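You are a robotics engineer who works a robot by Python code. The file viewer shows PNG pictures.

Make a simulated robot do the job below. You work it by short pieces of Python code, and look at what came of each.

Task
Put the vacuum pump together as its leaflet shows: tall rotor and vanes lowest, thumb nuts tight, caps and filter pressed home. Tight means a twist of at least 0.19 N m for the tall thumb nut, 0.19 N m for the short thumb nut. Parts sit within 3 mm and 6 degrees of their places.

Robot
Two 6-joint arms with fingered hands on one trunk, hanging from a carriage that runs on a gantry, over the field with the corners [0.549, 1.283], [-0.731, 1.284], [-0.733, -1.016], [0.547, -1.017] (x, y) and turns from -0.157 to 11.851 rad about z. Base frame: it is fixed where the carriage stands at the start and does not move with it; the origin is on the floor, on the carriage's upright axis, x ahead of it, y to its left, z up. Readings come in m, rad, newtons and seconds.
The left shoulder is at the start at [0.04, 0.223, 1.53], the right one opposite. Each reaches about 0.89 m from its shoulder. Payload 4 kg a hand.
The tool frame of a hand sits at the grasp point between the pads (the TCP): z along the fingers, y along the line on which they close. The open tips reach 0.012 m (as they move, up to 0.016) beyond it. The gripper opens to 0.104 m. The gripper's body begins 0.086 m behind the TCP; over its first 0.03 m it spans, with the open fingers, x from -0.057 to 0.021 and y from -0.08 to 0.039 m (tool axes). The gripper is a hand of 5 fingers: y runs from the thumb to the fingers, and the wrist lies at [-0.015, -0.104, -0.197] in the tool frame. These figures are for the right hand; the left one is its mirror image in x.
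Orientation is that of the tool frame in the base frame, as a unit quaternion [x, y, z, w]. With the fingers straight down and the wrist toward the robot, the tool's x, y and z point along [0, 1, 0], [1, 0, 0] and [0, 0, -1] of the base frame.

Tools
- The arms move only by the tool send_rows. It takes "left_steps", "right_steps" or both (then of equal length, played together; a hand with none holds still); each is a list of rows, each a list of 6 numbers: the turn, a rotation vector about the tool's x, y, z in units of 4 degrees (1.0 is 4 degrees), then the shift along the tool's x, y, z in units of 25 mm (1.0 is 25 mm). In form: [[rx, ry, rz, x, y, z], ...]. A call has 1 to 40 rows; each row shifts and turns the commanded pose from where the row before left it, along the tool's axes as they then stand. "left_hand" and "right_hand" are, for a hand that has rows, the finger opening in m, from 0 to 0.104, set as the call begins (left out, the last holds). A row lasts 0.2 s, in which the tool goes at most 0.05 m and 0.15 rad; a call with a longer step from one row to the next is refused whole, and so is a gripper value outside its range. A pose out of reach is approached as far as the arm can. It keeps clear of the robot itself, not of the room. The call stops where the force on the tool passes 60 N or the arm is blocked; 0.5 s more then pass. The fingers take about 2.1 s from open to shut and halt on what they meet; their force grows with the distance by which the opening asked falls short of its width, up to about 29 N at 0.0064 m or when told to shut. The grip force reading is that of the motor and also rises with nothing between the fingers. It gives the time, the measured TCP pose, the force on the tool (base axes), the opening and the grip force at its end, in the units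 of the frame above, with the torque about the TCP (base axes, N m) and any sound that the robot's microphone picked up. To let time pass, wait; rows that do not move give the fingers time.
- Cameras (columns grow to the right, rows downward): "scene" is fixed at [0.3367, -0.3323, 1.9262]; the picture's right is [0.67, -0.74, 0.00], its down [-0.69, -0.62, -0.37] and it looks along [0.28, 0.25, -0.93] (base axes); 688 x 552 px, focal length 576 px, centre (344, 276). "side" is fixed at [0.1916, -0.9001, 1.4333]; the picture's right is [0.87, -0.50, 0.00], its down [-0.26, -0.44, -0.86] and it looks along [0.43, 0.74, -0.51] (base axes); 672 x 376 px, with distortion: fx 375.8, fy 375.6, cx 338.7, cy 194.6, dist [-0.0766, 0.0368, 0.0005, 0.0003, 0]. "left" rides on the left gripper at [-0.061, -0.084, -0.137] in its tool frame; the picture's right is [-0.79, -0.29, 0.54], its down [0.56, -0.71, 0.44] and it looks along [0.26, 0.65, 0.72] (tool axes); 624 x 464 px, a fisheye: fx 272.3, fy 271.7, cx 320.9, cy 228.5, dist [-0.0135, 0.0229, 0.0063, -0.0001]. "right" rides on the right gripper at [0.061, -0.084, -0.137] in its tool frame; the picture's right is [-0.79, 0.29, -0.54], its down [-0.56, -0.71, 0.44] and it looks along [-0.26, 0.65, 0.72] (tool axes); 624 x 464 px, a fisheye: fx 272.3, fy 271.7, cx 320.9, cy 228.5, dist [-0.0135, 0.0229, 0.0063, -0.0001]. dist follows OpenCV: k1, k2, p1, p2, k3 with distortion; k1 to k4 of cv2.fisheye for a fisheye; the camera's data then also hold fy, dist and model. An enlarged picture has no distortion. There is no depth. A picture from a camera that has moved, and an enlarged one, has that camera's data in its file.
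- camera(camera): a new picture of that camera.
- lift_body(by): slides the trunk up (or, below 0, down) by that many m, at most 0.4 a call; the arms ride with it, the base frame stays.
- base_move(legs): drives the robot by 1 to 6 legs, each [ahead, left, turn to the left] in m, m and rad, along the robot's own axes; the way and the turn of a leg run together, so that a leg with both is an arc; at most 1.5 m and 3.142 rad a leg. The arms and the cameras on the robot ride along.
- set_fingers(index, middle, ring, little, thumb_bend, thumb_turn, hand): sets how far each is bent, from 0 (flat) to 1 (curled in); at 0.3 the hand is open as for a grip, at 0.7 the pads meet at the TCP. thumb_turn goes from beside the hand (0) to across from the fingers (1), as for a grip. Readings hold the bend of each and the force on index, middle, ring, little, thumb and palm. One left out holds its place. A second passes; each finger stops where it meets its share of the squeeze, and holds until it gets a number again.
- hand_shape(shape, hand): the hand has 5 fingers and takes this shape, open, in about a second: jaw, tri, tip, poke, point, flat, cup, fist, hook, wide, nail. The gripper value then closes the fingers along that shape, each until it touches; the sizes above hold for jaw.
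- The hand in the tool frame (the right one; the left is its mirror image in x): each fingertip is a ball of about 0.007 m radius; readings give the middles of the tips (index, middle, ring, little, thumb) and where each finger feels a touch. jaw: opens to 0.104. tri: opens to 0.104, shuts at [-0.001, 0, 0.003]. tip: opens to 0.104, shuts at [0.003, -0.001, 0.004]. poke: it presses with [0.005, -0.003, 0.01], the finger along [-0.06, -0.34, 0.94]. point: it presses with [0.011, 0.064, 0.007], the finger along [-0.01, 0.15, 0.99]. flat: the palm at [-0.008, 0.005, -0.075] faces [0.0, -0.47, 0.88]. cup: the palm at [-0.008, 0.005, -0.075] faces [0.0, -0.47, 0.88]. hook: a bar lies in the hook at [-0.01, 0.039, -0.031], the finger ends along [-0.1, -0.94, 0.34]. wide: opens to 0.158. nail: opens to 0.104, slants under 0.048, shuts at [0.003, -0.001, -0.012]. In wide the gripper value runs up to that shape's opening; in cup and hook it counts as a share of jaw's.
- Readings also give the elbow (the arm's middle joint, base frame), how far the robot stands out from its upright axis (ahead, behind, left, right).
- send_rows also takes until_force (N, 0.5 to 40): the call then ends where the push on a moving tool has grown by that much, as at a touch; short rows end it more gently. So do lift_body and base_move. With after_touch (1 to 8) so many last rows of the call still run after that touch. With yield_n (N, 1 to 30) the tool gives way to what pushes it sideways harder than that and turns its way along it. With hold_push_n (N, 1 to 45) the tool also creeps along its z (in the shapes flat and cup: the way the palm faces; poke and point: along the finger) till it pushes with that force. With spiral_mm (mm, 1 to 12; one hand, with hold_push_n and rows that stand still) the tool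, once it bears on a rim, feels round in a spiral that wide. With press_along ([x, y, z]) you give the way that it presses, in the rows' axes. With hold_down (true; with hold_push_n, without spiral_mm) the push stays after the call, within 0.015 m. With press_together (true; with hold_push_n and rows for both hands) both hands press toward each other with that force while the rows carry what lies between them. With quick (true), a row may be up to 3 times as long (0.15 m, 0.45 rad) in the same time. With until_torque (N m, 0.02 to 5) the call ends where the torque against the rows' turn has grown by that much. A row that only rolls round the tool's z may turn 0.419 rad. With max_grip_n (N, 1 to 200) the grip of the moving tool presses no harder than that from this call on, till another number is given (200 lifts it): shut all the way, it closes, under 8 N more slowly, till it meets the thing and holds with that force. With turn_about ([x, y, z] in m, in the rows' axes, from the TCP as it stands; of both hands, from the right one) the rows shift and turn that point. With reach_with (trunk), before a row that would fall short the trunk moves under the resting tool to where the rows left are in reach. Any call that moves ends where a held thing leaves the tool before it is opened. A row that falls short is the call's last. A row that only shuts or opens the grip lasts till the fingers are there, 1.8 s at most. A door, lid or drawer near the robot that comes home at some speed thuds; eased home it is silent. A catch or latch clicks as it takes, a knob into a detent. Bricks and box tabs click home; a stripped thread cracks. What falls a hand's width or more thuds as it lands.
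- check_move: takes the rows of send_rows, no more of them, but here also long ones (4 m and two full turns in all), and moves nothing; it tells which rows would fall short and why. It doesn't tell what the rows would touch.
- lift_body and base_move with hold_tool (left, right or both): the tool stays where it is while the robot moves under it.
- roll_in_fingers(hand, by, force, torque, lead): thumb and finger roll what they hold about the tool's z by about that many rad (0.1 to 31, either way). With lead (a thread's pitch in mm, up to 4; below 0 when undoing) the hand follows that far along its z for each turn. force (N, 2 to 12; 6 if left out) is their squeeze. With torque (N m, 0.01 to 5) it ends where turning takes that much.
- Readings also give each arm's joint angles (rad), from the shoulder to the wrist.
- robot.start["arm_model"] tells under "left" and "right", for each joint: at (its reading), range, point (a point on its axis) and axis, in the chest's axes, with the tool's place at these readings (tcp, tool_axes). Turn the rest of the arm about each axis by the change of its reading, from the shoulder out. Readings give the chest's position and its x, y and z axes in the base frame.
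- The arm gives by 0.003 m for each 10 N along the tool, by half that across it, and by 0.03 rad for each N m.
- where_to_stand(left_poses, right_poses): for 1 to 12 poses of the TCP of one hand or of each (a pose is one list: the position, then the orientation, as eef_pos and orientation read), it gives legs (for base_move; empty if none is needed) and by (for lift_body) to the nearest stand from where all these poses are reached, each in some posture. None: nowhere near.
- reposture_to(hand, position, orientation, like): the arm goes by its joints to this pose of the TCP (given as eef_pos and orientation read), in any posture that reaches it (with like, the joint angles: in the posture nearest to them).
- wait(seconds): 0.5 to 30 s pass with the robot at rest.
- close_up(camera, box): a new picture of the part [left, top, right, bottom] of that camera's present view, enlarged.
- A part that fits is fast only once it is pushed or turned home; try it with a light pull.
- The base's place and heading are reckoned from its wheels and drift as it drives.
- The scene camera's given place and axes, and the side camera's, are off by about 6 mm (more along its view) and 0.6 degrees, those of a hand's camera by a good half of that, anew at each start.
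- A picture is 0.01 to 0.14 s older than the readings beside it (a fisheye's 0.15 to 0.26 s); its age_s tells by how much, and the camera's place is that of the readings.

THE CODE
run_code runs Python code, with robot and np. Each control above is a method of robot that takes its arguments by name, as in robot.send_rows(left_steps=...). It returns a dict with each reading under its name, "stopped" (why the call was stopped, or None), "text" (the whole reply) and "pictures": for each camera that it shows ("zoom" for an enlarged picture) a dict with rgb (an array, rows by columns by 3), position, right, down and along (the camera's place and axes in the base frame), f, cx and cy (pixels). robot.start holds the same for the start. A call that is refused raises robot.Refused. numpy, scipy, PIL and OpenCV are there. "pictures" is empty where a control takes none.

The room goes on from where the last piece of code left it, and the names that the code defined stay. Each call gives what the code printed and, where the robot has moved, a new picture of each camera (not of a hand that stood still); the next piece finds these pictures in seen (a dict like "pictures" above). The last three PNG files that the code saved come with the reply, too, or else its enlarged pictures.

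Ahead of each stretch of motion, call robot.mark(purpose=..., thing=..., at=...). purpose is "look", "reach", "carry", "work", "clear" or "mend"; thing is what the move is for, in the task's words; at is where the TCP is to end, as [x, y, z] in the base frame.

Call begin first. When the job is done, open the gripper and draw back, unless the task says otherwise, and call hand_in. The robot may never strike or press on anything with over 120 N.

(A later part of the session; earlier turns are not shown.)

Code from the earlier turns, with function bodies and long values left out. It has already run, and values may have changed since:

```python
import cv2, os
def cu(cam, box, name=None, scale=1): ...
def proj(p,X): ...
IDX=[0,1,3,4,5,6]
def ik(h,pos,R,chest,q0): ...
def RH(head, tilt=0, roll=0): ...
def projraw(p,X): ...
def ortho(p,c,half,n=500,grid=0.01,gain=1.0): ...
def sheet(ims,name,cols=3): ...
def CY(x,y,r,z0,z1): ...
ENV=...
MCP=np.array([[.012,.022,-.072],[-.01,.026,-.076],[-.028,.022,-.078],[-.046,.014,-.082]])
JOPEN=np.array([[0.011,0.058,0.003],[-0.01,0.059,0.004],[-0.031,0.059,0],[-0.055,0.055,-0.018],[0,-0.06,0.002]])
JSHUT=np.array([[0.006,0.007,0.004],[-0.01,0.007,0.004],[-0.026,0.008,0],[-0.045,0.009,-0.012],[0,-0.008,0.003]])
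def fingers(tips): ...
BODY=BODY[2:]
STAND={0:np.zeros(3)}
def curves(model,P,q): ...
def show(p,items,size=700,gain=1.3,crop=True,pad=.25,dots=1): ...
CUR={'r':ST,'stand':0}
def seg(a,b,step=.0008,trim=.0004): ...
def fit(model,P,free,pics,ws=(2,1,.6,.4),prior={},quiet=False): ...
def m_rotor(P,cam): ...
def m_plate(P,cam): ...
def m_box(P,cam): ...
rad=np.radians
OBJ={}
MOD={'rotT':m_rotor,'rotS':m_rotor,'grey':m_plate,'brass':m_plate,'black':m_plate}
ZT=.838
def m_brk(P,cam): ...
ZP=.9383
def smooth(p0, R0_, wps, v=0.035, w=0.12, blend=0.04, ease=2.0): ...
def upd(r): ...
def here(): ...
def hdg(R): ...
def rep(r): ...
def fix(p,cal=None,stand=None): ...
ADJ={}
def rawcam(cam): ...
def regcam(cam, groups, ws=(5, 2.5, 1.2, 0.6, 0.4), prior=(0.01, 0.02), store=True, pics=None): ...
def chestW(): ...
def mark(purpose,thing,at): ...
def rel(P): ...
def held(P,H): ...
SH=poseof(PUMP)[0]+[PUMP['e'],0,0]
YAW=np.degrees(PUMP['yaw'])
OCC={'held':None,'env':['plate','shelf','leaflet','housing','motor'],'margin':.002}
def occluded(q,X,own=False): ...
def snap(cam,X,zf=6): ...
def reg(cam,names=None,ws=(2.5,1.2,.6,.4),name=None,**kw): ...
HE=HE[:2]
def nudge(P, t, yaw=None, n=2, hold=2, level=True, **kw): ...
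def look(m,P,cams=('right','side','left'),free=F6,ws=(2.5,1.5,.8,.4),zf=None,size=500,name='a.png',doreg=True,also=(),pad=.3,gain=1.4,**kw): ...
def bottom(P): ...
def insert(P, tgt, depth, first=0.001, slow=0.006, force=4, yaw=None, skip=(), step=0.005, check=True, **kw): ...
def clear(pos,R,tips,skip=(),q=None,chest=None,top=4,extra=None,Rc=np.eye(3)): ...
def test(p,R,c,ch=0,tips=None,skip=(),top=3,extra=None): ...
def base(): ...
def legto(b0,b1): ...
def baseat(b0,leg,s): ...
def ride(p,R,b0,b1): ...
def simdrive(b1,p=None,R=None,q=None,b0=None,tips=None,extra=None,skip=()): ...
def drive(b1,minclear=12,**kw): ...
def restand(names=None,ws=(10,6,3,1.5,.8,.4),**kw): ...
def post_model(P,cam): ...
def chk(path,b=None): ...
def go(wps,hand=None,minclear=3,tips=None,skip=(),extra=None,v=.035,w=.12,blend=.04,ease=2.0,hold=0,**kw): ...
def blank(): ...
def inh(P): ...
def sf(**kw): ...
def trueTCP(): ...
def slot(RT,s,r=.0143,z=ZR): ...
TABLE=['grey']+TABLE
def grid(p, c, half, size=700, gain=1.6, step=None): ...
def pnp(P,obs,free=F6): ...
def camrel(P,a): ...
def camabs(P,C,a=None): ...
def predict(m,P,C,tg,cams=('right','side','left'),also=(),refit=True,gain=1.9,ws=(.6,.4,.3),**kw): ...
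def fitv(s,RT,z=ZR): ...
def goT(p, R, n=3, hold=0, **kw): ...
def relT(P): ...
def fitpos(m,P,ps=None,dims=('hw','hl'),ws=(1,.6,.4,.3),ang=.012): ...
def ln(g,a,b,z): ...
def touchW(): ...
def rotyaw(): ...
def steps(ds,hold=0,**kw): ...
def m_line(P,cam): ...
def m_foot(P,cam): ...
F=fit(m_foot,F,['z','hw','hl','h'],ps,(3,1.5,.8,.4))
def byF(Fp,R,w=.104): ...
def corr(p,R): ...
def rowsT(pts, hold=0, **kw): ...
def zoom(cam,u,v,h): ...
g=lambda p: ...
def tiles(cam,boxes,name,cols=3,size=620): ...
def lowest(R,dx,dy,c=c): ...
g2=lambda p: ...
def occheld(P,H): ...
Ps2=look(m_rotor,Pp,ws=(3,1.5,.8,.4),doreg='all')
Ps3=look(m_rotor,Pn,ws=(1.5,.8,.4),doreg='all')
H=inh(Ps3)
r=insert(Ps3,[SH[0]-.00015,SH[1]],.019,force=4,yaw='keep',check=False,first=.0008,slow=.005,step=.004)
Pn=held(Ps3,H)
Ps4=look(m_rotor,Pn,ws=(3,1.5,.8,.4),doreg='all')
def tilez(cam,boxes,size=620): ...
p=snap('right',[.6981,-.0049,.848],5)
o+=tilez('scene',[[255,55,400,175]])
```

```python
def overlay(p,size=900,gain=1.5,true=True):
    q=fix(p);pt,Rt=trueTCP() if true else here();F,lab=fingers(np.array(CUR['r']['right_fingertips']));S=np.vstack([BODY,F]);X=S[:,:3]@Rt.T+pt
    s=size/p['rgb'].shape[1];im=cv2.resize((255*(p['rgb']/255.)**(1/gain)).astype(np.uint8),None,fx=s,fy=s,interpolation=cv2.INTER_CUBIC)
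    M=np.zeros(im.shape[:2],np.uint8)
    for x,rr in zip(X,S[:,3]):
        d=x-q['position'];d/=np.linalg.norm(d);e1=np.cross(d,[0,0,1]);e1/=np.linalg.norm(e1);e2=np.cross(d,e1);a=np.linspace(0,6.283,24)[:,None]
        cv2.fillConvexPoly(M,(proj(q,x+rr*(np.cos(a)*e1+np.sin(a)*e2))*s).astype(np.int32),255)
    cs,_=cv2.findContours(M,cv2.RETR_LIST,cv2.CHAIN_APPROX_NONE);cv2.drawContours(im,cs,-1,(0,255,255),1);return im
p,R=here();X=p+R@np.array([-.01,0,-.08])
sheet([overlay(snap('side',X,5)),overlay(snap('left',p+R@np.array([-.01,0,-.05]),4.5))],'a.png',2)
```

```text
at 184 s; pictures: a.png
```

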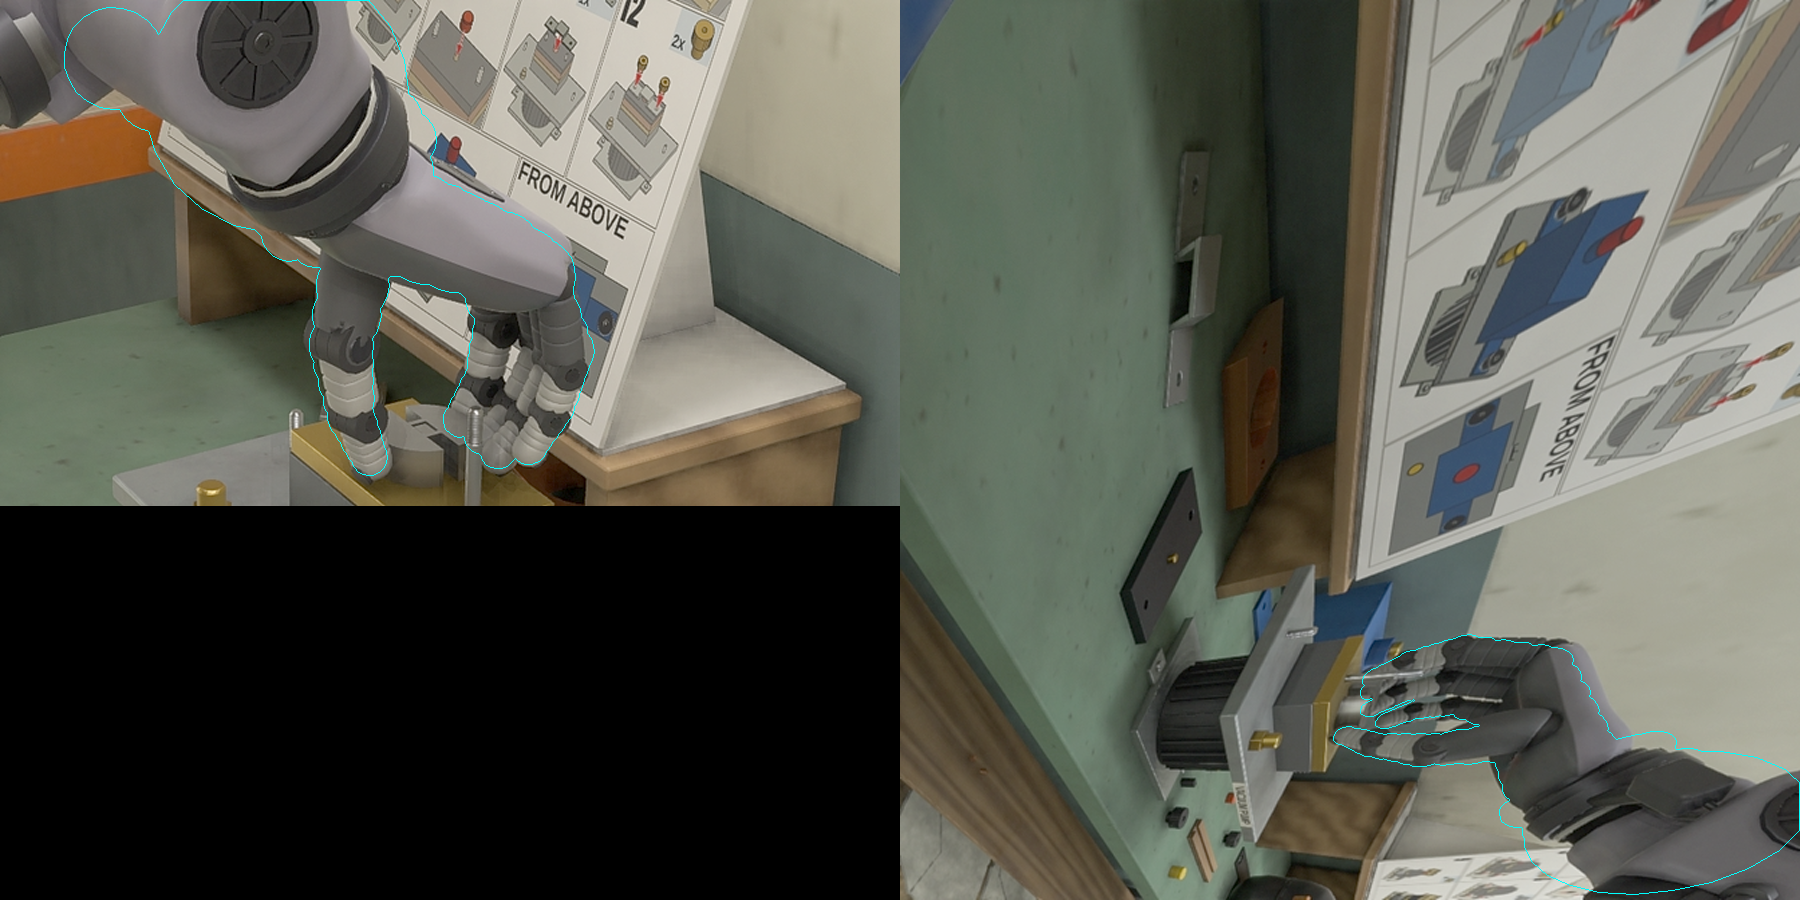

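```python
def tips_b(bs,thumb=(.05,0.,-.04)):
    T=[]
    for i,b in enumerate(bs):
        if b>=.3: s=(b-.3)/.4;T.append(JOPEN[i]*(1-s)+JSHUT[i]*s)
        else:
            d=JOPEN[i]-MCP[i];th=np.arctan2(d[1],d[2])+(.3-b)*rad(105);L=np.hypot(d[1],d[2])+(.3-b)*.03
            T.append(MCP[i]+[d[0],L*np.sin(th),L*np.cos(th)])
    return np.array(T+[list(thumb)])
def byT(Fp,R,T): return np.array(Fp)-R@((T[0]+T[1])/2)
bc=np.array([OBJ['brown']['x'],OBJ['brown']['y']]);kc=np.array([OBJ['bracket']['x'],OBJ['bracket']['y']])
c=np.array([.19,.36,1.30])
for hdn in(-15,-25,-35):
  for tl in(30,36,42):
    for ro in(0,-8):
        R=RH(hdn,tl,ro);T1=tips_b([.22,.22,.15,.15]);T2=tips_b([.40,.40,.15,.15]);uu=np.array([np.cos(rad(hdn)),np.sin(rad(hdn))])
        p=byT(np.r_[bc-uu*.006,.8485],R,T2);t1=T1@R.T+p
        print(hdn,tl,ro,np.round(p,3),'pass tip',np.round((t1[0]+t1[1])/2,3),np.round(t1[:2,2],3),clear(p,R,T1,skip=('brown','bracket'),top=4))
```

```text
-15 30 0 [ 0.801 -0.014  0.829] pass tip [ 0.86  -0.029  0.864] [0.865 0.864] [(4.0, 'shelf', 'palm'), (7.0, 'black', 't'), (13.0, 'plate', 'wrist'), (13.3, 'table', 't')]
-15 30 -8 [ 0.801 -0.014  0.829] pass tip [ 0.861 -0.029  0.864] [0.863 0.865] [(-0.4, 'shelf', 'palm'), (7.3, 'black', 't'), (8.0, 'table', 't'), (13.1, 'leaflet', 'palm')]
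-15 36 0 [ 0.804 -0.015  0.825] pass tip [ 0.859 -0.029  0.866] [0.867 0.866] [(-3.2, 'black', 't'), (5.0, 'table', 't'), (11.4, 'shelf', 'palm'), (17.4, 'plate', 'wrist')]
-15 36 -8 [ 0.804 -0.014  0.825] pass tip [ 0.859 -0.028  0.866] [0.865 0.867] [(0.1, 'table', 't'), (0.7, 'black', 't'), (7.9, 'shelf', 'palm'), (18.1, 'leaflet', 'l')]
-15 42 0 [ 0.806 -0.015  0.821] pass tip [ 0.857 -0.028  0.868] [0.868 0.868] [(-9.4, 'black', 't'), (-4.4, 'table', 't'), (18.6, 'shelf', 'palm'), (23.3, 'leaflet', 'm')]
-15 42 -8 [ 0.806 -0.015  0.821] pass tip [ 0.857 -0.028  0.868] [0.867 0.869] [(-7.8, 'table', 't'), (-4.9, 'black', 't'), (17.0, 'shelf', 'palm'), (19.8, 'leaflet', 'l')]
-25 30 0 [ 0.804 -0.006  0.829] pass tip [ 0.86  -0.032  0.864] [0.865 0.864] [(3.8, 'shelf', 'palm'), (13.3, 'table', 't'), (14.0, 'leaflet', 'palm'), (16.6, 'black', 't')]
-25 30 -8 [ 0.804 -0.006  0.829] pass tip [ 0.86  -0.031  0.864] [0.863 0.865] [(-0.4, 'shelf', 'palm'), (8.0, 'table', 't'), (11.9, 'leaflet', 'palm'), (22.0, 'black', 't')]
-25 36 0 [ 0.806 -0.007  0.825] pass tip [ 0.858 -0.031  0.866] [0.867 0.866] [(5.0, 'table', 't'), (9.4, 'black', 't'), (11.4, 'shelf', 'palm'), (20.4, 'leaflet', 'm')]
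-25 36 -8 [ 0.806 -0.007  0.825] pass tip [ 0.858 -0.031  0.866] [0.865 0.867] [(0.1, 'table', 't'), (7.9, 'shelf', 'palm'), (15.9, 'black', 't'), (18.9, 'leaflet', 'm')]
-25 42 0 [ 0.809 -0.008  0.821] pass tip [ 0.856 -0.03   0.868] [0.868 0.868] [(-4.4, 'table', 't'), (-0.5, 'black', 'flange'), (18.6, 'shelf', 'palm'), (23.3, 'leaflet', 'm')]
-25 42 -8 [ 0.809 -0.008  0.821] pass tip [ 0.857 -0.03   0.868] [0.867 0.869] [(-7.8, 'table', 't'), (6.2, 'black', 'flange'), (17.0, 'shelf', 'palm'), (20.4, 'leaflet', 'l')]
-35 30 0 [0.808 0.001 0.829] pass tip [ 0.859 -0.034  0.864] [0.865 0.864] [(3.3, 'shelf', 'palm'), (12.0, 'leaflet', 'palm'), (13.3, 'table', 't'), (30.7, 'black', 't')]
-35 30 -8 [0.809 0.001 0.829] pass tip [ 0.859 -0.033  0.864] [0.863 0.865] [(-0.4, 'shelf', 'palm'), (8.0, 'table', 't'), (10.1, 'leaflet', 'palm'), (30.3, 'wall', 'i')]
-35 36 0 [ 0.81  -0.001  0.825] pass tip [ 0.857 -0.033  0.866] [0.867 0.866] [(5.0, 'table', 't'), (11.4, 'shelf', 'palm'), (19.9, 'leaflet', 'm'), (24.1, 'black', 't')]
-35 36 -8 [ 0.81  -0.     0.825] pass tip [ 0.858 -0.032  0.866] [0.865 0.867] [(0.1, 'table', 't'), (7.7, 'shelf', 'palm'), (18.0, 'leaflet', 'palm'), (31.6, 'wall', 'i')]
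-35 42 0 [ 0.812 -0.002  0.821] pass tip [ 0.856 -0.032  0.868] [0.868 0.868] [(-4.4, 'table', 't'), (12.8, 'black', 'palm'), (18.6, 'shelf', 'palm'), (23.1, 'leaflet', 'm')]
-35 42 -8 [ 0.813 -0.002  0.821] pass tip [ 0.856 -0.031  0.868] [0.867 0.869] [(-7.8, 'table', 't'), (16.7, 'shelf', 'palm'), (20.8, 'black', 'palm'), (22.2, 'leaflet', 'l')]
at 184 s; pictures: none, as the robot has not moved
```

```python
T1=tips_b([.22,.22,.15,.15]);T2=tips_b([.40,.40,.15,.15])
def U(h): return np.array([np.cos(rad(h)),np.sin(rad(h))])
def PT(xy,z,h,tl,T,ro=0): R=RH(h,tl,ro);return byT(np.r_[xy,z],R,T),R
seqK=[PT([.70,.14],.90,-20,25,T1),PT(kc+U(-33)*.0,.868,-33,32,T1),PT(kc+U(-33)*.027,.864,-33,32,T1),PT(kc+U(-33)*.027,.849,-33,24,T1),PT([.73,.13],.849,-25,22,T1),PT([.62,.15],.849,-10,20,T1)]
seqB=[PT([.65,.13],.885,-12,22,T1),PT([.76,.015],.875,-25,36,T1),PT(bc+U(-25)*.008,.866,-25,36,T1),PT([.80,.06],.866,-20,34,T1),PT([.77,.085],.866,-15,30,T1),PT([.70,.088],.866,-10,25,T1),(np.array([.695,.09,.90]),RH(-8,1,3)),(np.array([.695,.09,.852]),RH(-8,1,3))]
import io,contextlib
for cz_ in(1.42,1.32,1.24):
  for bx in(.12,.17,.22):
    for by in(.33,.39):
        cc=np.array([bx,by,cz_]);st=(cc+[.48,-.27,1.05-cz_+(cz_-1.42)*0],RH(0,1,0))
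        q0,e=ik('right',st[0],st[1],cc,np.array(CUR['r']['right_joint angles']))
        path=smooth(st[0],st[1],seqK+seqB,v=.02,w=.06,blend=.005);q=q0;Q=[];em=e
        for p,R in path: q,e=ik('right',p,R,cc,q);Q.append(q[IDX]);em=max(em,e)
        Q=np.array(Q);print(cz_,bx,by,'err %.4f'%em,'min',np.round(Q.min(0),2),'max',np.round(Q.max(0),2),'|j6|',np.round(np.abs(Q[:,4]).min(),2),'step',np.round(np.abs(np.diff(Q,axis=0)).max(),2))
```

```text
1.42 0.12 0.33 err 0.1261 min [-0.26 -0.32  0.03 -2.84 -1.53 -0.01] max [ 0.65  0.14  2.1  -0.02 -0.24  3.  ] |j6| 0.24 step 2.65
1.42 0.12 0.39 err 0.1267 min [-0.25 -0.2   0.03 -2.84 -1.53 -0.  ] max [ 0.65  0.37  2.1  -0.02  0.84  3.  ] |j6| 0.25 step 1.25
1.42 0.17 0.33 err 0.0000 min [-0.39 -0.36  0.51 -2.33 -1.53 -0.01] max [ 0.37  0.14  2.11 -0.02 -0.18  2.63] |j6| 0.18 step 0.64
1.42 0.17 0.39 err 0.0000 min [-0.4  -0.23  0.43 -2.5  -1.53 -0.  ] max [ 0.41  0.24  2.11  0.01 -0.14  2.85] |j6| 0.14 step 0.75
1.42 0.22 0.33 err 0.0000 min [-0.53 -0.4   0.79 -2.17 -1.54 -0.02] max [ 0.16  0.13  2.11 -0.02 -0.16  2.47] |j6| 0.16 step 0.65
1.42 0.22 0.39 err 0.0000 min [-0.53 -0.25  0.75 -2.25 -1.53 -0.  ] max [ 0.18  0.25  2.11  0.02 -0.14  2.64] |j6| 0.14 step 0.84
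1.32 0.12 0.33 err 0.0169 min [-0.29 -0.4   0.82 -1.66 -1.87 -0.07] max [ 0.36  0.08  2.24 -0.03 -0.36  1.88] |j6| 0.36 step 0.31
1.32 0.12 0.39 err 0.0000 min [-0.3  -0.3   0.77 -1.71 -1.87 -0.02] max [ 0.38  0.2   2.24  0.02 -0.28  2.01] |j6| 0.28 step 0.32
1.32 0.17 0.33 err 0.0312 min [-0.5  -0.4   1.06 -1.62 -1.87 -0.09] max [ 0.31  0.07  2.24 -0.03 -0.2   1.69] |j6| 0.2 step 0.8
1.32 0.17 0.39 err 0.0000 min [-0.45 -0.35  1.01 -1.46 -1.87 -0.03] max [ 0.3   0.19  2.24  0.03 -0.31  1.76] |j6| 0.31 step 0.3
1.32 0.22 0.33 err 0.0424 min [-0.66 -0.4   1.25 -1.64 -1.88 -0.12] max [ 0.31  0.07  2.26 -0.03 -0.11  1.59] |j6| 0.11 step 1.14
1.32 0.22 0.39 err 0.0016 min [-0.6  -0.4   1.22 -1.44 -1.87 -0.05] max [ 0.3   0.2   2.27  0.04 -0.34  1.65] |j6| 0.34 step 0.28
1.24 0.12 0.33 err 0.0416 min [-0.25 -0.4   1.17 -1.39 -2.01 -0.13] max [ 0.47  0.02  2.29 -0.11 -0.47  1.22] |j6| 0.47 step 0.28
1.24 0.12 0.39 err 0.0240 min [-0.26 -0.4   1.14 -1.21 -2.01 -0.07] max [ 0.47  0.13  2.29  0.03 -0.42  1.13] |j6| 0.42 step 0.17
1.24 0.17 0.33 err 0.0547 min [-0.41 -0.4   1.38 -1.42 -2.01 -0.21] max [ 0.47  0.01  2.29 -0.09 -0.47  1.15] |j6| 0.47 step 0.68
1.24 0.17 0.39 err 0.0240 min [-0.42 -0.4   1.36 -1.19 -2.01 -0.12] max [ 0.47  0.14  2.31  0.05 -0.48  1.06] |j6| 0.48 step 0.17
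1.24 0.22 0.33 err 0.0658 min [-0.79 -0.4   1.57 -1.75 -2.01 -0.21] max [ 0.47 -0.    2.36 -0.11 -0.01  1.46] |j6| 0.01 step 0.96
1.24 0.22 0.39 err 0.0240 min [-0.58 -0.4   1.55 -1.18 -2.01 -0.18] max [ 0.46  0.16  2.4   0.06 -0.52  1.  ] |j6| 0.52 step 0.19
at 184 s; pictures: none, as the robot has not moved
```

```python
seqK=[PT([.70,.135],.90,-18,22,T1),PT(kc+U(-30)*.0,.868,-30,30,T1),PT(kc+U(-30)*.027,.864,-30,31,T1),PT(kc+U(-30)*.027,.849,-30,23,T1),PT([.73,.125],.849,-18,21,T1),PT([.622,.14],.849,-5,18,T1)]
seqB=[PT([.65,.12],.885,-8,20,T1),PT([.76,.015],.875,-24,35,T1),PT(bc+U(-24)*.008,.866,-24,35,T1),PT([.80,.06],.866,-18,33,T1),PT([.77,.085],.866,-14,30,T1),PT([.70,.088],.866,-8,25,T1),(np.array([.695,.09,.90]),RH(-8,1,3)),(np.array([.695,.09,.852]),RH(-8,1,3))]
czn=chestW()[0][2]
for cz_,bx,by in((1.35,.15,.39),(1.35,.15,.42),(1.32,.14,.42),(1.32,.15,.45),(1.37,.15,.42),(1.29,.13,.44)):
    cc=np.array([bx,by,cz_]);st=(cc+[.48,-.27,-.37],RH(0,1,0))
    q0,e=ik('right',st[0],st[1],cc,np.array(CUR['r']['right_joint angles']))
    path=smooth(st[0],st[1],seqK+seqB,v=.02,w=.06,blend=.005);q=q0;Q=[];em=e
    for p,R in path: q,e=ik('right',p,R,cc,q);Q.append(q[IDX]);em=max(em,e)
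    Q=np.array(Q);print(cz_,bx,by,'err %.4f'%em,'min',np.round(Q.min(0),2),'max',np.round(Q.max(0),2),'|j6|',np.round(np.abs(Q[:,4]).min(),2),'step',np.round(np.abs(np.diff(Q,axis=0)).max(),2))
    pp=[(p+[0,0,czn-cz_],R) for p,R in [st]+seqK+seqB]
    print('   ',chk(pp,(bx,by,0))[:300])
```

```text
1.35 0.15 0.39 err 0.0000 min [-0.37 -0.27  0.79 -1.84 -1.54 -0.  ] max [ 0.31  0.22  2.11  0.02 -0.26  2.17] |j6| 0.26 step 0.31
    right hand would fall short: row 2, 3, 4 (row 2: the arm would meet the robot's body; short by 0.047 m and 0.192 rad; another posture of the arm reaches the last pose; with reach_with the robot looks for a place from which the rows are in reach)
1.35 0.15 0.42 err 0.0000 min [-0.37 -0.17  0.75 -1.95 -1.54  0.  ] max [ 0.33  0.29  2.11  0.11 -0.22  2.32] |j6| 0.22 step 0.34
    every row is in reach
1.32 0.14 0.42 err 0.0000 min [-0.35 -0.19  0.84 -1.58 -1.54  0.  ] max [ 0.33  0.26  2.11  0.11 -0.23  1.92] |j6| 0.23 step 0.28
    every row is in reach
1.32 0.15 0.45 err 0.0000 min [-0.39 -0.09  0.83 -1.62 -1.54  0.  ] max [ 0.31  0.32  2.11  0.2  -0.19  2.02] |j6| 0.19 step 0.28
    every row is in reach
1.37 0.15 0.42 err 0.0000 min [-0.37 -0.16  0.65 -2.22 -1.53  0.  ] max [ 0.37  0.3   2.11  0.1  -0.19  2.6 ] |j6| 0.19 step 0.37
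    every row is in reach
1.29 0.13 0.44 err 0.0000 min [-0.32 -0.13  0.9  -1.22 -1.54  0.  ] max [ 0.35  0.26  2.11  0.18 -0.23  1.55] |j6| 0.23 step 0.2
    every row is in reach
at 184 s; pictures: scene, side
```

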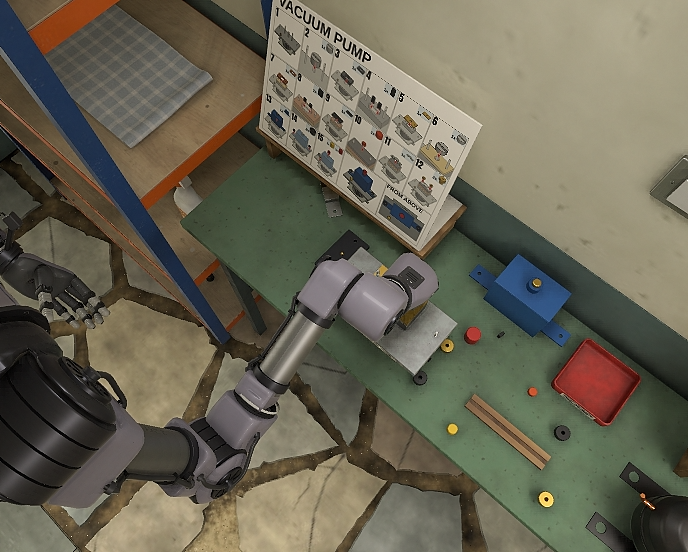

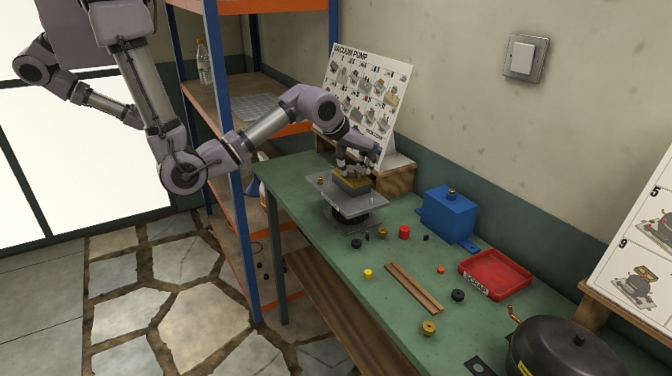

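```python
p0,R0n=here();mark('clear','short rotor',p0+[0,0,.06])
r=steps([[0,0,0],[0,0,0]],right_hand=.07);OCC['held']=None
r=go([(p0+[0,0,.045],R0n),(p0+[-.005,.004,.066],RH(-2,3,1))],skip=('rotS','stack','shaft'),v=.035)
ps=[snap('side',[SH[0],SH[1],.985],6),snap('right',[SH[0],SH[1],.985],5)]
mark('reach','steel bracket (it blocks the way to the brown stator)',[.77,.12,.84])
BK=(.14,.425,0)
r=drive(BK)
r=upd(robot.lift_body(by=-.12));rep(r)
r=sf(index=.22,middle=.22,ring=.15,little=.15,thumb_turn=0.,thumb_bend=.25)
ps=[snap('side',[SH[0],SH[1],.985],6),snap('scene',[SH[0],SH[1],.985],6)]
Pr=fit(m_rotor,OBJ['rotS'],['x','y','z','yaw'],ps,(2,1,.5))
sheet([show(p,[(m_rotor,Pr)],500,pad=.8) for p in ps],'a.png')
```

```text
t 186.2 stop:None W [ 0.663  -0.1635  0.9877] [1.54 1.74 2.98] F [0.6, 0.4, -0.1] M [0.02, -0.03, -0.03] w 0.0709 ff [0.0, 0.0, 0.0, 0.0, 0.1, 0.0]
  > right joints allow a turn about the tool's z of: [1.92, -1.745]
  tip [ 0.7043 -0.1537  0.9855] None
4 rows ikerr 0.0000 margins [1.19 0.49 0.39 2.67 0.49 2.92] |j6|>1.33 qend [ 0.09  0.09  2.12  0.07 -1.51  0.08] 
   [(34.8, 'studR', 'l', 0.0), (42.3, 'plate', 't', 0.0), (45.0, 'studL', 'i', 0.0), (50.6, 'motor', 't', 0.0), (54.5, 'inlet', 't', 0.0), (65.9, 'leaflet', 'i', 0.0)]
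t 187.4 stop:None W [ 0.6587 -0.1594  1.0555] [-1.77  2.65  1.26] F [0.0, 0.0, 0.5] M [-0.01, -0.03, 0.04] w 0.0709 ff [0.0, 0.0, 0.0, 0.0, 0.0, 0.0]
  > right joints allow a turn about the tool's z of: [0.698, -1.745]
  miss mm [ 0.3 -0.4  0.7] deg [0.27 0.34 0.24]
drive [-0.036  0.293  0.005] [(42.0, 'studL', 'm', 0.17), (48.6, 'studR', 'r', 0.0), (58.8, 'rotS', 't', 0.0), (65.8, 'shaft', 'm', 0.04), (70.6, 'stack', 't', 0.0)]
t 189.6 stop:None W [0.6241 0.1233 1.0553] [-1.85  2.49  1.26] F [-0.6, -0.1, -0.1] M [0.01, -0.01, -0.02] w 0.0709 ff [0.0, 0.0, 0.0, 0.0, 0.0, 0.1]
  base [ 0.1434  0.4148 -0.4291]
t 191.7 stop:None W [0.6255 0.1229 0.9369] [-1.85  2.65  1.26] F [0.6, 0.2, -0.2] M [0.0, -0.03, -0.02] w 0.0709 ff [0.1, 0.0, 0.1, 0.1, 0.1, 0.1]
t 192.9 stop:None W [0.6244 0.1229 0.9367] [-1.85  2.57  1.34] F [-0.5, -0.2, 0.2] M [-0.02, 0.03, 0.02] w 0.1237 ff [0.0, 0.0, 0.1, 0.0, 0.0, 0.0]
  tips [[0.0116, 0.0684, -0.0009], [-0.0104, 0.072, 0.0016], [-0.0335, 0.0788, -0.0089], [-0.0555, 0.0572, -0.0194], [0.0568, -0.0626, -0.0136]] [0.24, 0.22, 0.15, 0.27, 0.25, 0.6] None
{'x': 661.07, 'y': -163.44, 'z': 990.45, 'yaw': -0.16} [('side', 307, 0.84), ('scene', 327, 0.94)]
at 193 s; pictures: scene, right, left, side, a.png
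```

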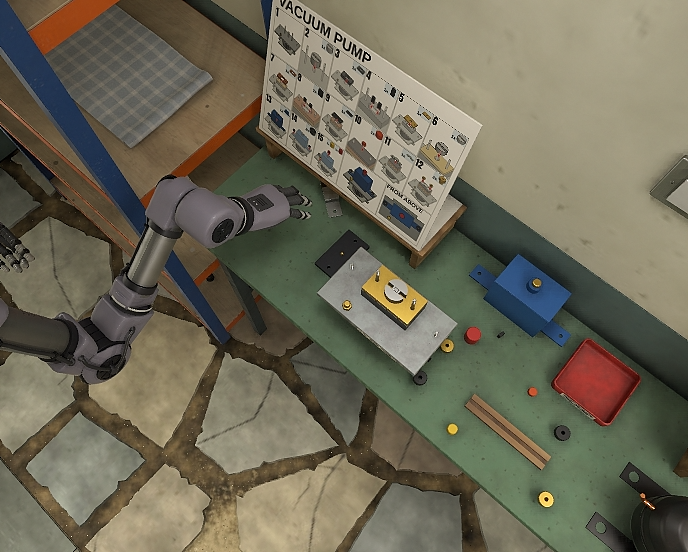

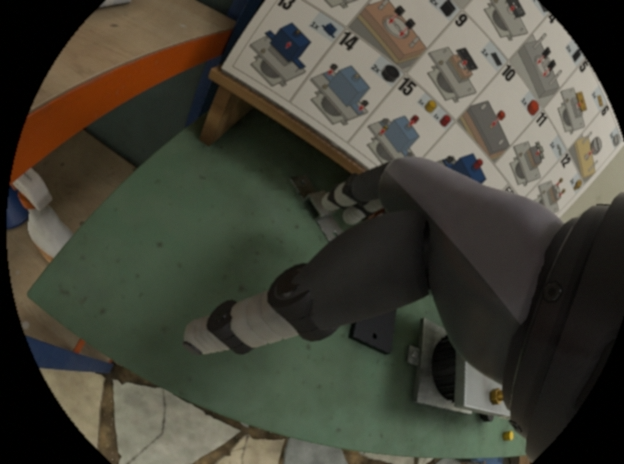

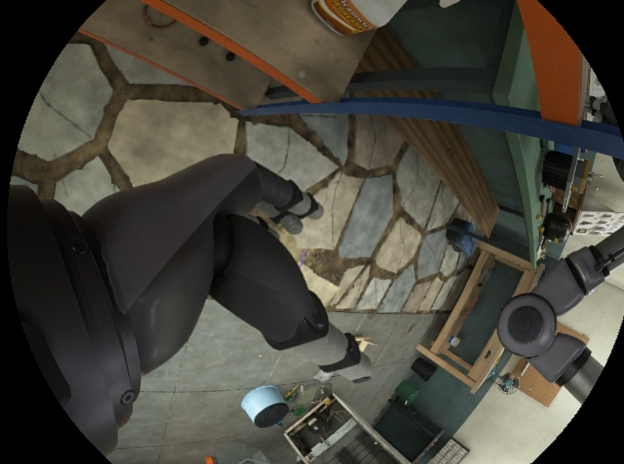

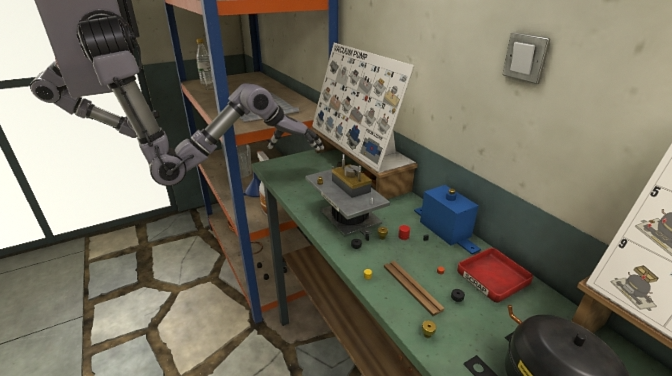

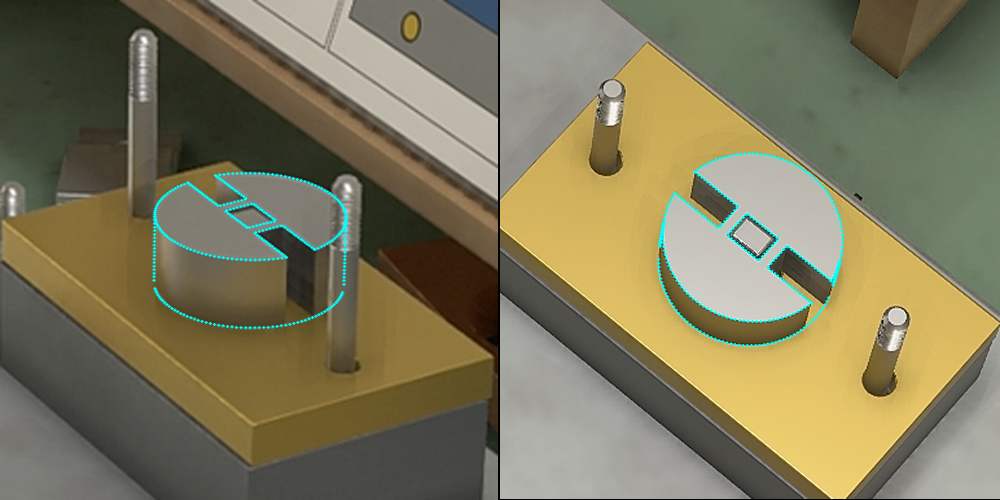

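```python
OBJ['rotS']=dict(Pr,rx=0,ry=0)
print(r['text'][-900:])
r=sf(thumb_turn=0.,thumb_bend=.1)
```

```text
ft_elbow: [-0.051, 0.7809, 1.0952]
right_eef_pos: [0.6241, 0.1233, 0.9367]
right_orientation: [0.718, 0.695, 0.024, 0.008]
right_wrist_force: [-0.5, -0.2, 0.2]
right_mean force: [0.22, -0.02, 0.05]
right_moment: [-0.02, 0.03, 0.02]
right_width: 0.1237
right_finger_force: 0.1
right_shape: fingers
right_bend: [0.24, 0.22, 0.15, 0.27, 0.25, 0.6]
right_finger forces: [0.0, 0.0, 0.1, 0.0, 0.0, 0.0]
right_fingertips: [[0.0116, 0.0684, -0.0009], [-0.0104, 0.072, 0.0016], [-0.0335, 0.0788, -0.0089], [-0.0555, 0.0572, -0.0194], [0.0568, -0.0626, -0.0136]]
right_joint angles: [0.099, 0.096, 0.0, 2.124, 0.082, -1.529, 0.084]
right_elbow: [0.2466, 0.159, 0.9629]
trunk travel left (down, up): [-0.474, 0.326]
robot x, y, heading: [0.1416, 0.41, -0.004]
stands out: [0.572, 0.275, 0.431, 0.354]
chest position: [0.1424, 0.4158, 1.302]
chest axes: [[1.0, -0.0082, 0.0], [0.0082, 1.0, 0.0], [0.0, 0.0, 1.0]]
t 194.2 stop:None W [0.6244 0.1229 0.9367] [-1.85  2.57  1.34] F [0.1, -0.3, 0.0] M [0.02, -0.01, 0.02] w 0.1506 ff [0.0, 0.0, 0.1, 0.0, 0.1, 0.0]
  tips [[0.0116, 0.0697, -0.0027], [-0.0104, 0.072, 0.0016], [-0.0326, 0.0803, -0.009], [-0.0571, 0.0644, -0.0257], [0.1046, -0.0487, -0.0729]] [0.22, 0.22, 0.15, 0.16, 0.18, 0.1] None
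at 194 s; pictures: scene, right, side
```

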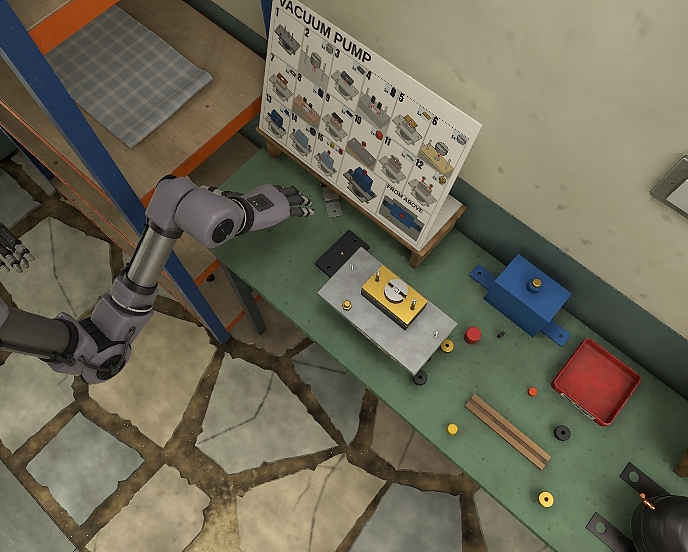

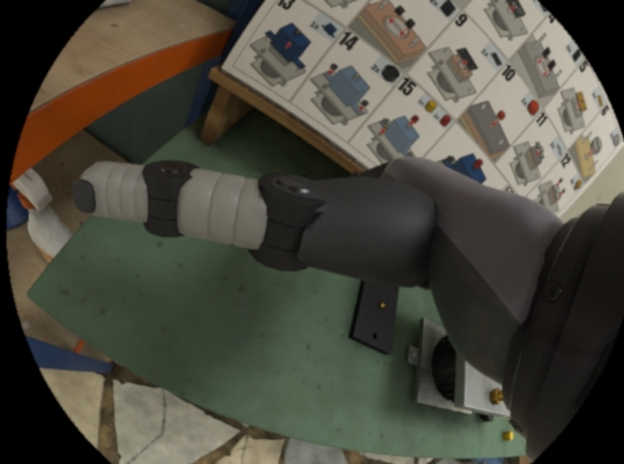

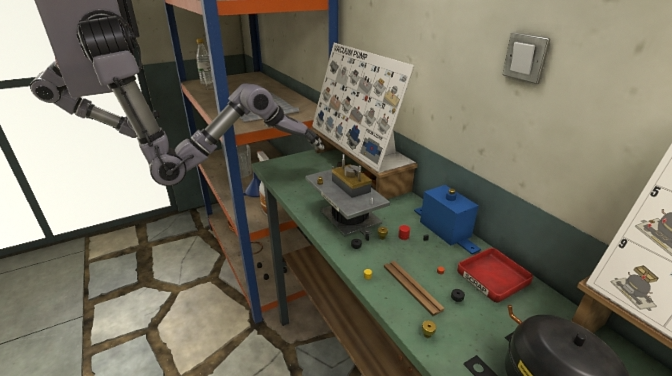

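```python
_fingers0=fingers
OCC['held']=None
print(TABLE)
restand(name='b.png')
X=np.array([.82,.04,.85]);reg('left')
ps=[snap('left',X,8),snap('side',X,6),snap('scene',[.79,.1,.85],6)]
sheet([show(p,[(m_plate,OBJ['brown']),(m_brk,OBJ['bracket']),(m_plate,OBJ['black'])],620,crop=False,gain=1.9,dots=.6) for p in ps],'a.png')
```

```text
['black', 'housing', 'bracket', 'red', 'yellow', 'blackN1', 'blackN2', 'brassN1', 'brassN2', 'orange', 'brass']
['black']
right reg [ 9.07  5.13 -9.35] [-1.78  0.98 -0.88] [(135, 0.9)]
stand [ 2.8479 -1.2038 -0.8347] dz -9.891571943892007
['pump', 'black', 'housing', 'bracket', 'yellow', 'blackN1', 'blackN2', 'brassN2', 'orange']
left reg [-10.39  -1.67  -1.51] [-0.21  0.17  0.56] [(123, 0.5), (104, 0.77), (128, 0.43), (0, 0), (126, 0.63), (155, 0.65), (157, 0.79), (152, 0.58), (104, 0.58)]
at 194 s; pictures: b.png, a.png
```

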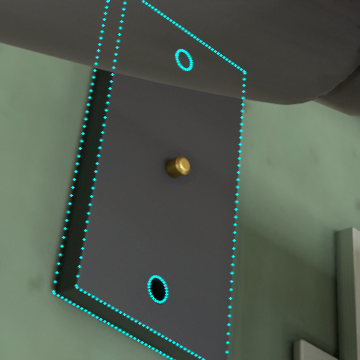

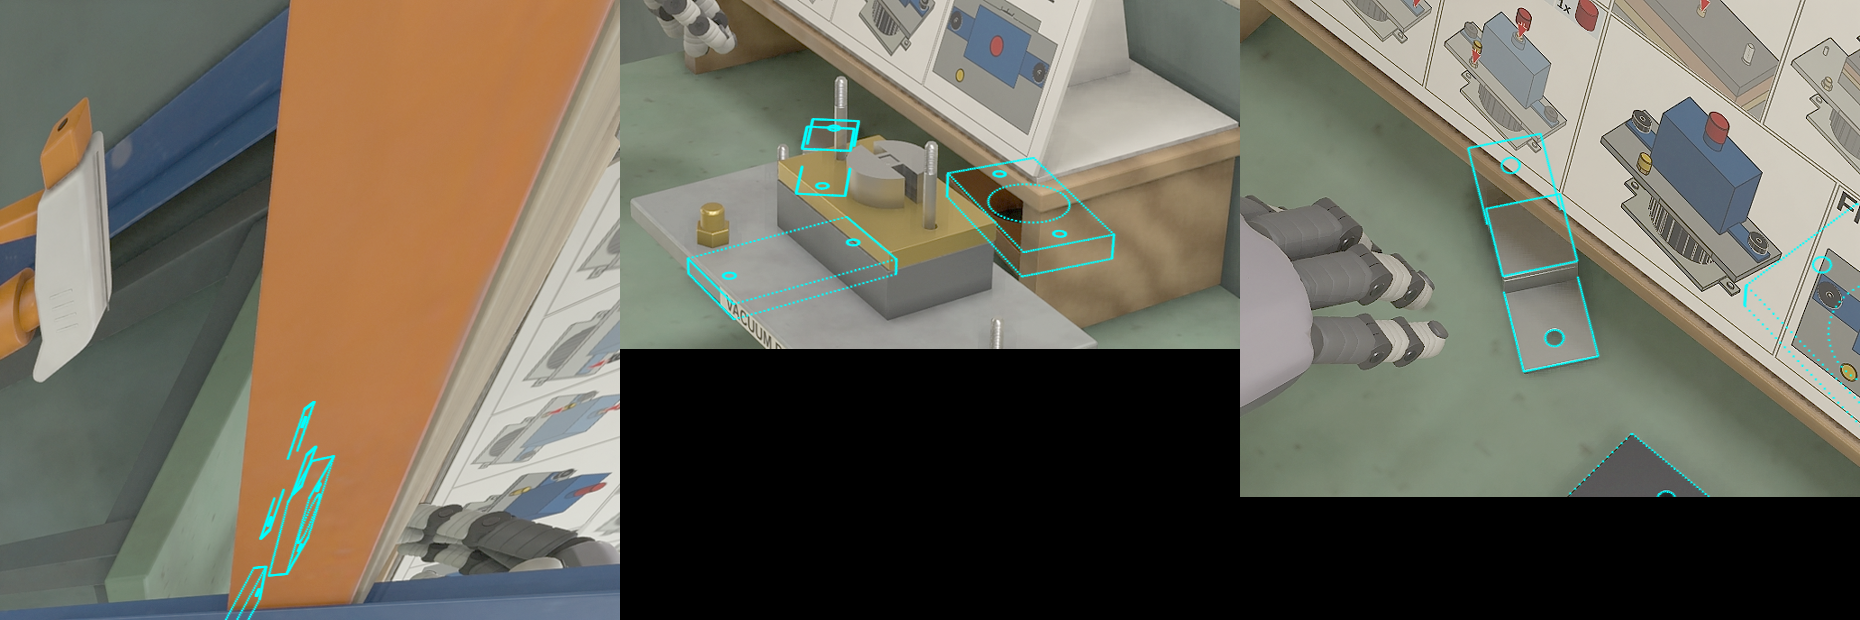

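```python
STAND[10]=STAND[9].copy();ADJ.pop('right',None);ADJ.pop('left',None);HE.pop();HE.pop()
oe=OCC['env'];OCC['env']=['shelf','leaflet','housing','stack']
PP=dict(x=.641,y=-.163,z=ZP,yaw=rad(YAW),hw=.062,hl=.1145,h=.012,parts='tvb')
ps=[snap('scene',[.641,-.163,.93],3.5),snap('side',[.641,-.163,.93],5)]
PP=fit(m_box,PP,['x','y','z','yaw','hw','hl','h'],ps,(2,1,.5))
ims=[show(p,[(m_box,PP)],600,pad=.1,dots=.6) for p in ps]
def m_edge(P,cam): return [seg([0,-.22,0],[0,-.01,0]),seg([.01,0,0],[.17,0,0])]
E=dict(x=.526,y=.30,z=ZT,yaw=0)
p=snap('scene',[.58,.2,ZT],3.5);ims.append(show(p,[(m_edge,E)],600,pad=.1,dots=.6))
OCC['env']=oe
sheet(ims,'a.png')
```

```text
{'x': 640.67, 'y': -162.97, 'z': 937.09, 'yaw': -0.22, 'hw': 61.82, 'hl': 114.99, 'h': 9.95} [('scene', 261, 0.51), ('side', 240, 0.75)]
at 194 s; pictures: a.png
```

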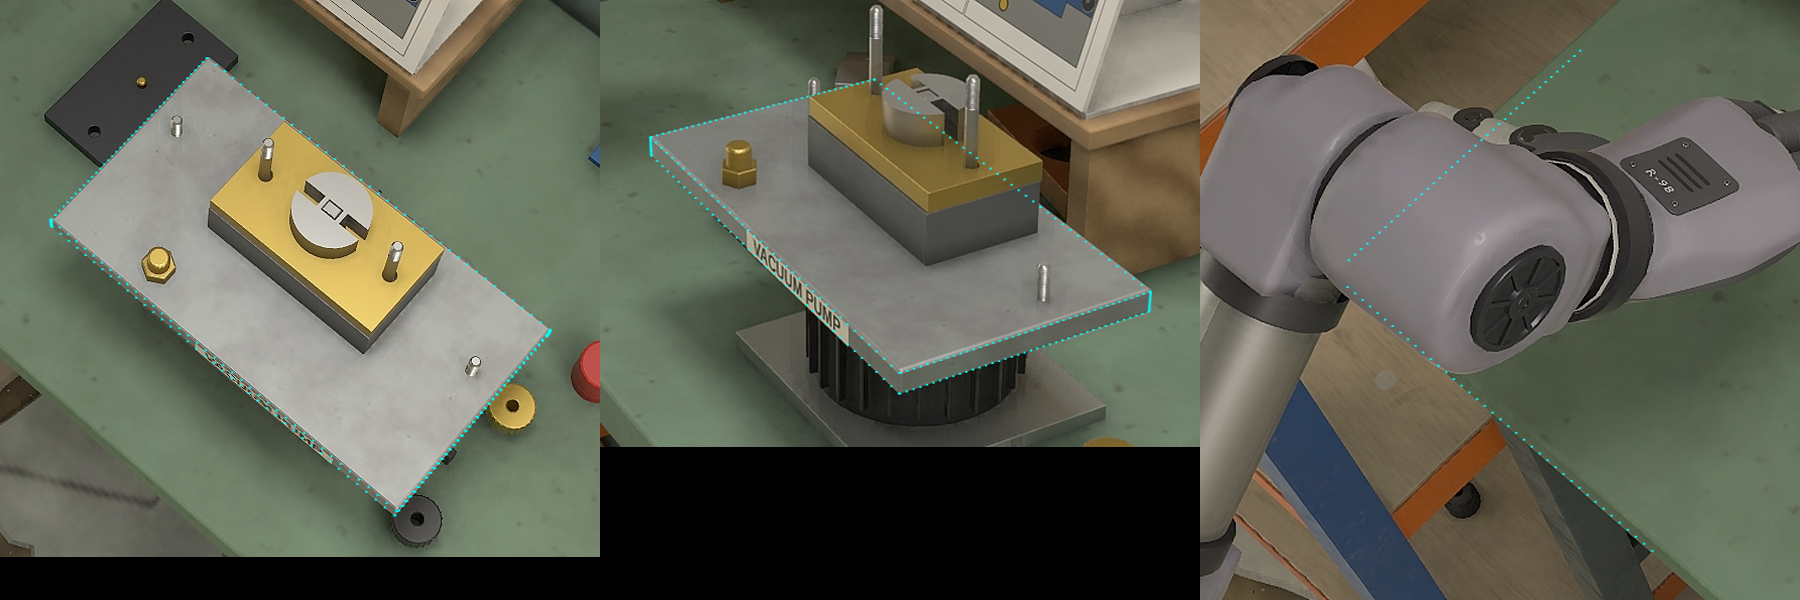

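```python
OBJ['pplate']=PP;MOD['pplate']=m_box
OBJ['foot']=F;MOD['foot']=m_foot
def regL(names=('black','pplate','foot','yellow','bracket'),name='b.png',prior=(.003,.005),ws=(3,1.5,.8,.4)):
    q=fix(rawcam('right'));G=[]
    for n in names:
        m,P=MOD[n],OBJ[n];X=np.vstack(curves(m,P,q))
        uv=projraw(q,X);ok=(np.hypot(uv[:,0]-321,uv[:,1]-228)<300)&(uv[:,1]>8)&(uv[:,1]<456)&~occluded(q,X)&(((X-q['position'])@q['along'])>.02)
        if ok.sum()>25:
            ext=(uv[ok].max(0)-uv[ok].min(0)).max();zf=float(np.clip(624/(ext*1.3+14),2.5,9));Xc=X[ok].mean(0);G.append((m,P,zf,n,Xc))
    pics=[snap('right',g[4],g[2]) for g in G];print([g[3] for g in G])
    regcam('right',[g[:3] for g in G],ws=ws,prior=prior,pics=pics)
    if name: sheet([show(p,[g[:2]],400,crop=False,dots=.7) for p,g in zip(pics,G)],name,4)
    pt,Rt=trueTCP();print('true-here',np.round((pt-here()[0])*1000,1),np.round(np.array(hdg(Rt))-hdg(here()[1]),2))
regL()
sheet([overlay(snap('scene',here()[0]+[0,0,.03],4),800),overlay(snap('side',here()[0]+[0,0,.03],5),800)],'a.png',2)
```

```text
['black', 'foot']
right reg [-0.48  1.64  0.44] [ 0.05 -0.1  -0.05] [(162, 0.97), (93, 1.0)]
true-here [ 0.6  1.6 -0.5] [-0.05  0.1   0.06]
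at 194 s; pictures: b.png, a.png
```

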